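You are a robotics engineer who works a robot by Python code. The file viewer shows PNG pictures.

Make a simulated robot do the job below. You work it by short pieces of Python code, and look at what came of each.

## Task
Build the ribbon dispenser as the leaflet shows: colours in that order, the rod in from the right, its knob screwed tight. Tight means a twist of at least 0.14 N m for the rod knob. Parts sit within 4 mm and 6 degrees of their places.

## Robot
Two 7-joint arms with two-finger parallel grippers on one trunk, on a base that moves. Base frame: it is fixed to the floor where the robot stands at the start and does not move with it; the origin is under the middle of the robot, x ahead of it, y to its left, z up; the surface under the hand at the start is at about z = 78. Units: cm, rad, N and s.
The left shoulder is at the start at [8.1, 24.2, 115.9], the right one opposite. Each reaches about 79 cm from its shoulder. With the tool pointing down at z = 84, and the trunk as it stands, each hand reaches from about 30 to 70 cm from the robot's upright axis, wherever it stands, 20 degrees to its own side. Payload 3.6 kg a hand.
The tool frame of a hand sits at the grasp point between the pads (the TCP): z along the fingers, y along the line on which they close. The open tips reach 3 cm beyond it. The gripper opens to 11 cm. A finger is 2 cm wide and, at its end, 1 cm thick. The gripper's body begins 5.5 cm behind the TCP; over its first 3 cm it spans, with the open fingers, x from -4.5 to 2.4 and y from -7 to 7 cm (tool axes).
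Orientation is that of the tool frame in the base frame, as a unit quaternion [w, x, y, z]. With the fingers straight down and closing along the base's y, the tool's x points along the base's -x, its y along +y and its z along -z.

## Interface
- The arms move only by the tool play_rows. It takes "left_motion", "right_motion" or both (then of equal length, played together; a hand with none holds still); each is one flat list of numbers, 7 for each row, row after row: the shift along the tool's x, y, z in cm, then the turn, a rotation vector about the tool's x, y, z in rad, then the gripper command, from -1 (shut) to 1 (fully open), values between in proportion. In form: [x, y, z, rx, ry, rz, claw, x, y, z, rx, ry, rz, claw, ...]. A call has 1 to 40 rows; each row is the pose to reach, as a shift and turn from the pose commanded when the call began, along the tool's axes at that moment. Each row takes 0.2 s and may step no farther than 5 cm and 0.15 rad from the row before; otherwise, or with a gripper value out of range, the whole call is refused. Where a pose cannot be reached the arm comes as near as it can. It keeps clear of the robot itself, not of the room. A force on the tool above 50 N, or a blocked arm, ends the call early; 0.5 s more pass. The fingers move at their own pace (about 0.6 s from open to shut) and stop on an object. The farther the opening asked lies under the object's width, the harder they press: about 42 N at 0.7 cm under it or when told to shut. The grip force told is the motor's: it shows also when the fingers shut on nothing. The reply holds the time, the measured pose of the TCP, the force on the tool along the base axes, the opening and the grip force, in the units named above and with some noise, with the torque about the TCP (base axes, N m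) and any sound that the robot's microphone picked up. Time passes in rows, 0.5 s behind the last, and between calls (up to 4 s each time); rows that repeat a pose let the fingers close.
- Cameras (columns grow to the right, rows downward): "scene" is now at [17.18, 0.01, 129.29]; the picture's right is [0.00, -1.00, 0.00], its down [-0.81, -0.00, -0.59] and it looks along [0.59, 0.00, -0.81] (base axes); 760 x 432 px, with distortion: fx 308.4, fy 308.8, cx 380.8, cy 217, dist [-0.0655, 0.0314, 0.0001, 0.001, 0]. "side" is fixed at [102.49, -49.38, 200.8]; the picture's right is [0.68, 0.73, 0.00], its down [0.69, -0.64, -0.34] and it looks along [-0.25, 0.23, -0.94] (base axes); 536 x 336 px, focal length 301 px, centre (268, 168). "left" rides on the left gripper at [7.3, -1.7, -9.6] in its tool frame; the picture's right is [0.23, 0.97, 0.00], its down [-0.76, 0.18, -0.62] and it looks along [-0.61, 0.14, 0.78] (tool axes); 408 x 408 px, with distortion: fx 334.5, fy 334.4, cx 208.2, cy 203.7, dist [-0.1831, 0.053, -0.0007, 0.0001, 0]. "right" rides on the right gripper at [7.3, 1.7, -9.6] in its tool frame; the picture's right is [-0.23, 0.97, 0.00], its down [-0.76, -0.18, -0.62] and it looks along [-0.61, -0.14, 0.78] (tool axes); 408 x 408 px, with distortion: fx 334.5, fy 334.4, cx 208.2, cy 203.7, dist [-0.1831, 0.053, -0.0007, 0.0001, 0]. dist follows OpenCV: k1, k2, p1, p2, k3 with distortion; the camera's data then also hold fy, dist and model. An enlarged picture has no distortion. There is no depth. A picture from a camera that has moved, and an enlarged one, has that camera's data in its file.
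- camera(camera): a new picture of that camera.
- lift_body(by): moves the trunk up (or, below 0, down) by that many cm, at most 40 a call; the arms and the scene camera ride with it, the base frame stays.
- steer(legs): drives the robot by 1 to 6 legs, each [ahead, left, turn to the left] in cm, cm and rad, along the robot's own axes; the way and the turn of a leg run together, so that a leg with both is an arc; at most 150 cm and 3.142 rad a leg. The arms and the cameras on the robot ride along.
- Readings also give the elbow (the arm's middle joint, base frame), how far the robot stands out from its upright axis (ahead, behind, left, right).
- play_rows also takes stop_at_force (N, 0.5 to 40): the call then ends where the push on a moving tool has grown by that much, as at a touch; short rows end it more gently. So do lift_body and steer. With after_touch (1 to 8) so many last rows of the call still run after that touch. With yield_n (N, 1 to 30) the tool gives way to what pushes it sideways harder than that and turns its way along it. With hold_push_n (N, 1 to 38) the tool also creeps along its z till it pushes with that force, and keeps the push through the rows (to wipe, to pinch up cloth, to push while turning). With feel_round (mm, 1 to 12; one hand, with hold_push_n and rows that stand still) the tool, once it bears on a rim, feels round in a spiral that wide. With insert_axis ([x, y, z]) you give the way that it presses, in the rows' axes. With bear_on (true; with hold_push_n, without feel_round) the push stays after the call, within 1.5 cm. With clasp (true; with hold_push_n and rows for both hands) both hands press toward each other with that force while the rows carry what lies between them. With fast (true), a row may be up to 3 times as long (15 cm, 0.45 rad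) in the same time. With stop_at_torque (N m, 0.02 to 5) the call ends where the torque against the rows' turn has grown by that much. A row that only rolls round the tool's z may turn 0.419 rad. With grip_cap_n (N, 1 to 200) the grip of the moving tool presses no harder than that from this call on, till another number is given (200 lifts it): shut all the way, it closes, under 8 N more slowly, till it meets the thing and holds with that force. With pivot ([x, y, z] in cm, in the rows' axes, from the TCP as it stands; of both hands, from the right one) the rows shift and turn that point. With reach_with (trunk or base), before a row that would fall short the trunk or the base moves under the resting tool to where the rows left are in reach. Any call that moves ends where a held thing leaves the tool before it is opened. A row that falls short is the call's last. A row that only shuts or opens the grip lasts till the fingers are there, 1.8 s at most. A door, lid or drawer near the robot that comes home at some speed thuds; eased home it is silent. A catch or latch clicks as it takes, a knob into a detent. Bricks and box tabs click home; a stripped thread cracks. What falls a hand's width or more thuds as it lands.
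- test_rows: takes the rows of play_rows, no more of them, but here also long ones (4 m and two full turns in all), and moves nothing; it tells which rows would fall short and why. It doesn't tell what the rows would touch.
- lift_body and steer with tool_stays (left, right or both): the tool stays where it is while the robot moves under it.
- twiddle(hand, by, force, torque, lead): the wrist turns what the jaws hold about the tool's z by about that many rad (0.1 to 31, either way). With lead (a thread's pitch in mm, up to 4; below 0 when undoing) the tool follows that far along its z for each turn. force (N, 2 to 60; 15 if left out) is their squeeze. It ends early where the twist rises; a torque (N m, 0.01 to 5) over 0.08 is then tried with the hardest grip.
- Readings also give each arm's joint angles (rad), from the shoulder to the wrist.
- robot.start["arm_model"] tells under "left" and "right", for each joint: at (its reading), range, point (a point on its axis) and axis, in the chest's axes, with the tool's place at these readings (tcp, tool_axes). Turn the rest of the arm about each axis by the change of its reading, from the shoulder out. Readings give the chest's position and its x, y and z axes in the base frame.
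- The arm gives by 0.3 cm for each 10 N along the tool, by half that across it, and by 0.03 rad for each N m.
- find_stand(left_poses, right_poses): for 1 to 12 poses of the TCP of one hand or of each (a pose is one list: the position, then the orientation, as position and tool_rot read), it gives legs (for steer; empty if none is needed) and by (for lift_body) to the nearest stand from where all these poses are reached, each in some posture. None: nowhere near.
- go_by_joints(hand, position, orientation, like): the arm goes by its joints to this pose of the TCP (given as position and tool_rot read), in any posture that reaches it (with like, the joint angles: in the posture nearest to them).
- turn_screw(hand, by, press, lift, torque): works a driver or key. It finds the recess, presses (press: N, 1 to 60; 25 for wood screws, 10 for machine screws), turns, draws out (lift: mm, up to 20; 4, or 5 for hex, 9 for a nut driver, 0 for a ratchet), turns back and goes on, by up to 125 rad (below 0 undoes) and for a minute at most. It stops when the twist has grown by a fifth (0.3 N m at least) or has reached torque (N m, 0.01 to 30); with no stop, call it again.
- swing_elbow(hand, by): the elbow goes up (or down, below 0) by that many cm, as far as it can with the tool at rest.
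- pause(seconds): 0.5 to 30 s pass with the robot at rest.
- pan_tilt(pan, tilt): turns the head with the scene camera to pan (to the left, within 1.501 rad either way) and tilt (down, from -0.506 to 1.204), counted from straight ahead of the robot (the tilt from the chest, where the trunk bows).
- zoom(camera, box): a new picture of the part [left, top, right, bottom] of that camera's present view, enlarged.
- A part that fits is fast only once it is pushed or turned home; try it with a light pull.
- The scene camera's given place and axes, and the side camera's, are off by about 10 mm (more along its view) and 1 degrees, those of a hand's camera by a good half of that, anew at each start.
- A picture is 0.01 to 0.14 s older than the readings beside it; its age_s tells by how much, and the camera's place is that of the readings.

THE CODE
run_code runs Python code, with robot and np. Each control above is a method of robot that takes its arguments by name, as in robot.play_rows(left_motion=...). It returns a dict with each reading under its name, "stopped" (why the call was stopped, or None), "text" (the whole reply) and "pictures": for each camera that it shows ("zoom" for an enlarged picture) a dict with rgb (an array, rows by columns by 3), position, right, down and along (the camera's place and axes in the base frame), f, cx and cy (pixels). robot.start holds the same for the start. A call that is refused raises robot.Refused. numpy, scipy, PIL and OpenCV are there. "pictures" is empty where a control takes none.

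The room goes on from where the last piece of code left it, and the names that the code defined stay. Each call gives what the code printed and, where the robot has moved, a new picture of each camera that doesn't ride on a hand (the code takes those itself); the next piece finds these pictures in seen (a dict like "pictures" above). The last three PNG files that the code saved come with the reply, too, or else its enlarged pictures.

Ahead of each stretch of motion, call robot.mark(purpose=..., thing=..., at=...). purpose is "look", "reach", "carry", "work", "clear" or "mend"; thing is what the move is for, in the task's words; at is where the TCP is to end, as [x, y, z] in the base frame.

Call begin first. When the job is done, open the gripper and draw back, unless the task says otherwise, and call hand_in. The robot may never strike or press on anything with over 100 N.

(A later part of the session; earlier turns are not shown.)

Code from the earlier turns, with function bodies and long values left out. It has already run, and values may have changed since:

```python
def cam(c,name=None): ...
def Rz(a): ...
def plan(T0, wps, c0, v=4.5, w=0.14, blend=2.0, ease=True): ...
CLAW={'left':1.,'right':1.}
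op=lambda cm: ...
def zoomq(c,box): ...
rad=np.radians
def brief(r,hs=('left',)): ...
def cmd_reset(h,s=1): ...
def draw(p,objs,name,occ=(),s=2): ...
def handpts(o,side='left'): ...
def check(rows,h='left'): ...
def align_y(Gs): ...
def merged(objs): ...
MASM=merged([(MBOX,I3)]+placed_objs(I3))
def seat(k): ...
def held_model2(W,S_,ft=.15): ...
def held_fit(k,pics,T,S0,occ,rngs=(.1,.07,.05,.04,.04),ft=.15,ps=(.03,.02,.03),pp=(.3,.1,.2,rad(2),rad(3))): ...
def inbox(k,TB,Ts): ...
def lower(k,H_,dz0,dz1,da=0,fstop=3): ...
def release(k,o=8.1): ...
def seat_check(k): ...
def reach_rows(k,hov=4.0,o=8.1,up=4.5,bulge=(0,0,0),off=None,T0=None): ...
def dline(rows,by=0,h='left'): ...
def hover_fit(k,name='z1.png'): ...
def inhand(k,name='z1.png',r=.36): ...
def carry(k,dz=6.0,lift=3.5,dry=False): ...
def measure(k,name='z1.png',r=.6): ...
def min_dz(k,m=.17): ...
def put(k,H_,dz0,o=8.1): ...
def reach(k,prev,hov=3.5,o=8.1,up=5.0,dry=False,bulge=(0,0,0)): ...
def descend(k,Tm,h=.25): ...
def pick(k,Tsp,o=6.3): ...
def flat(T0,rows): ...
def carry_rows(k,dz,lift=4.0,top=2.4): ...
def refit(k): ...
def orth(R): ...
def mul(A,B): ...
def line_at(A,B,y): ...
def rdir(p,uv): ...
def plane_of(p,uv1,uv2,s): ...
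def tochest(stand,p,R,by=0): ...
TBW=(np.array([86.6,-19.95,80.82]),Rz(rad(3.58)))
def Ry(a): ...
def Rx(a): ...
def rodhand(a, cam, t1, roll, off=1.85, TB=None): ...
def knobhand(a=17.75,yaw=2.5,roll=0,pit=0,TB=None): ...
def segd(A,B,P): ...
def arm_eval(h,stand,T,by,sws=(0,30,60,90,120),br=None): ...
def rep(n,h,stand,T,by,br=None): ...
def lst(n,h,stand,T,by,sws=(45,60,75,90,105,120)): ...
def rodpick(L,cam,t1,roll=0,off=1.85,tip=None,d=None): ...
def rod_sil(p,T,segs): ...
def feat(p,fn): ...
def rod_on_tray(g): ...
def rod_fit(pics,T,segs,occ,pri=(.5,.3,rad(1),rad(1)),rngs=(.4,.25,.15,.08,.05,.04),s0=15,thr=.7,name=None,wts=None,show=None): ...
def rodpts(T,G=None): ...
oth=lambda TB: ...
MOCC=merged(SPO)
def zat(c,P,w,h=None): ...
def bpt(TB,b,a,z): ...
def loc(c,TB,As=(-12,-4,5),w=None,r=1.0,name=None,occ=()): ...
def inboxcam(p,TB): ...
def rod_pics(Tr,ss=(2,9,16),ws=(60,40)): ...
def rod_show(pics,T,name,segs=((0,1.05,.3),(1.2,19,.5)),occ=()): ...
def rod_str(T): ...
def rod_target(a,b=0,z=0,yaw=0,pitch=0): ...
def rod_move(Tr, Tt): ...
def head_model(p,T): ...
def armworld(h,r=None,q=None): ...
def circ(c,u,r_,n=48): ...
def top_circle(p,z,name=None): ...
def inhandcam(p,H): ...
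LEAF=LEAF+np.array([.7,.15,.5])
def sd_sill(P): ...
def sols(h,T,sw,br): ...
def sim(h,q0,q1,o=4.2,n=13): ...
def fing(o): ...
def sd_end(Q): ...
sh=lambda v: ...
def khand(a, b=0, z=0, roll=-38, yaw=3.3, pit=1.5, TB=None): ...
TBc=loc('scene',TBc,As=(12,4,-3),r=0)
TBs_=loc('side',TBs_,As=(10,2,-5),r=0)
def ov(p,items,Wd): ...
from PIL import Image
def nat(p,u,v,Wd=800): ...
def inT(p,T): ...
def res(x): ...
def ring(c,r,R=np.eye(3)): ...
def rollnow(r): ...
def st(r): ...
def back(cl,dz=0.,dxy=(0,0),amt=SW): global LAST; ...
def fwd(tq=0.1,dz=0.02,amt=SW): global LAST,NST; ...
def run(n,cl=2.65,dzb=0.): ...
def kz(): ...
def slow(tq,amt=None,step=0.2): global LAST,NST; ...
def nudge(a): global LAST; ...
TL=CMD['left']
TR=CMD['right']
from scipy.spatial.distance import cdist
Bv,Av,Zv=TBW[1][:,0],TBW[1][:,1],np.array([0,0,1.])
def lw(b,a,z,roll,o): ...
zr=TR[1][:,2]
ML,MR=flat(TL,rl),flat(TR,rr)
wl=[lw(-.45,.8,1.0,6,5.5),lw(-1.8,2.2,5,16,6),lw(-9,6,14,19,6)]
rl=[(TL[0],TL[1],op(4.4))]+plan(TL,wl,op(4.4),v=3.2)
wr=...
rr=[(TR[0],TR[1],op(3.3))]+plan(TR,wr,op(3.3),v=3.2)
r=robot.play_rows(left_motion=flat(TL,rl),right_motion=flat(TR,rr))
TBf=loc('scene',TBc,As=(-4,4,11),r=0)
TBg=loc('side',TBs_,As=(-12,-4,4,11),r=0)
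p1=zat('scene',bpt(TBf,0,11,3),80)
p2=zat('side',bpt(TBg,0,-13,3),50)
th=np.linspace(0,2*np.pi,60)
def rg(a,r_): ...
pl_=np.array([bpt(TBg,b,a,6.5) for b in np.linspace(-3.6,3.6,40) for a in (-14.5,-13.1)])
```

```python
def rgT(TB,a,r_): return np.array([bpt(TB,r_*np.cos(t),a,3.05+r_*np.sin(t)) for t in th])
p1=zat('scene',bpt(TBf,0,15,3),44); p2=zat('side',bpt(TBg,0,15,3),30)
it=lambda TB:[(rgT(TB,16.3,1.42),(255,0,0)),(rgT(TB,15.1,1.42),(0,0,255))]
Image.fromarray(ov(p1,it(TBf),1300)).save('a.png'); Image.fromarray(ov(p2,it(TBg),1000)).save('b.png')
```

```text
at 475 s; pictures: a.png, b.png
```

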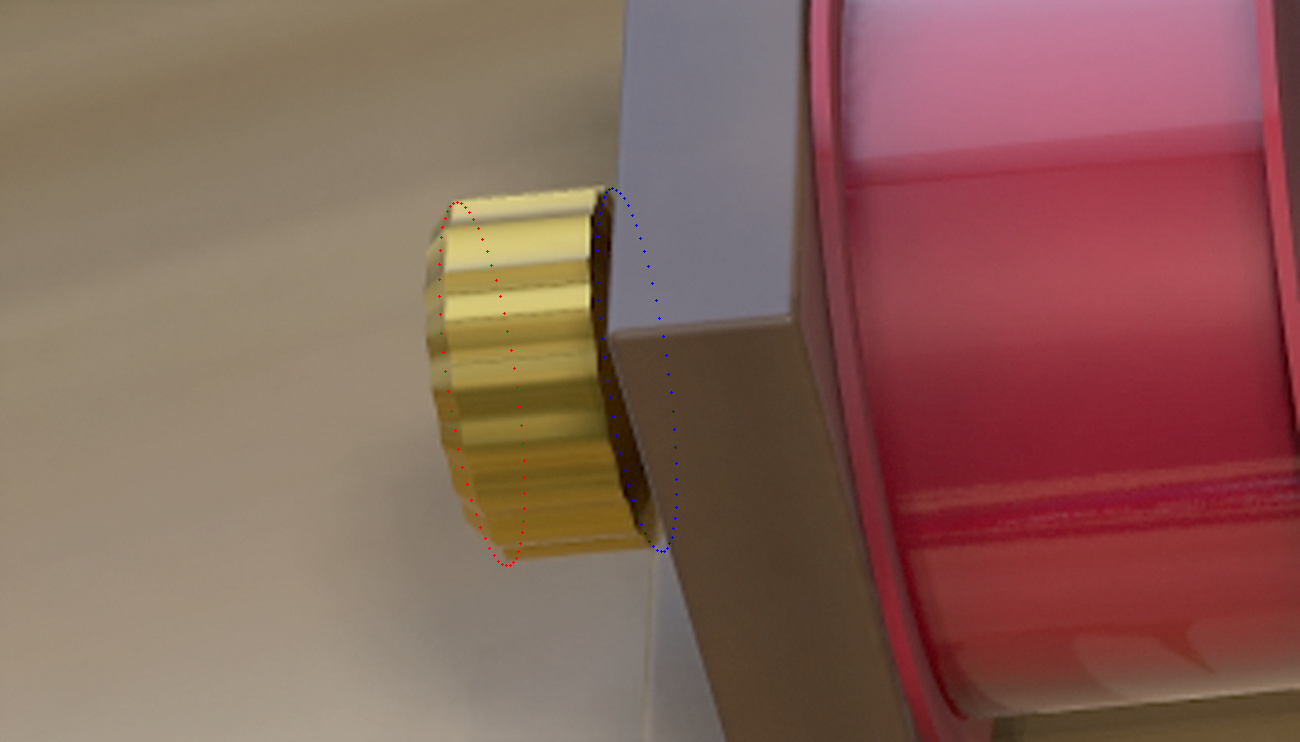

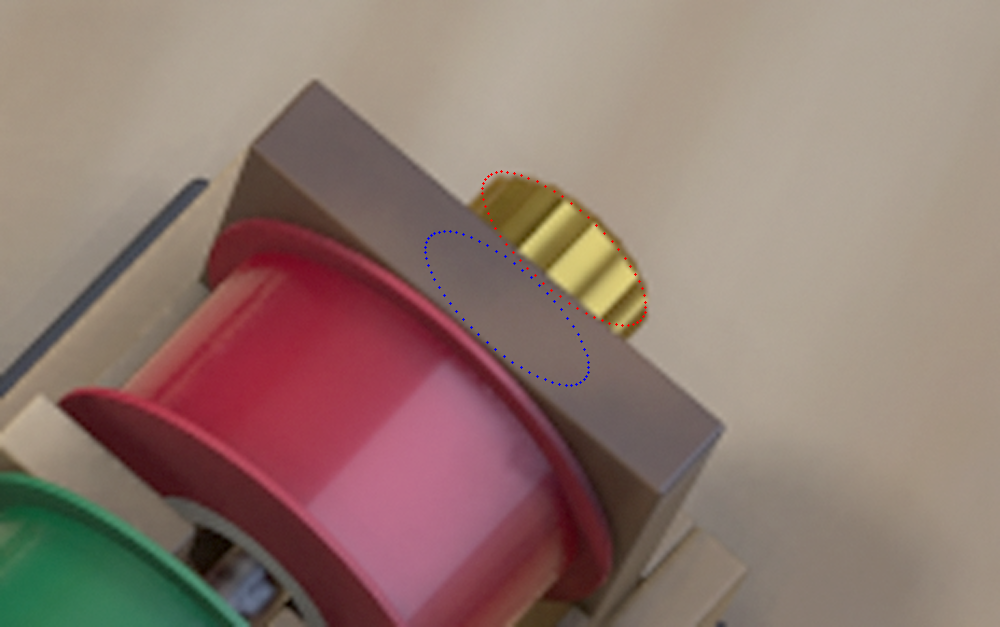

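Request:
hand_in()

```text
Handed in.
```

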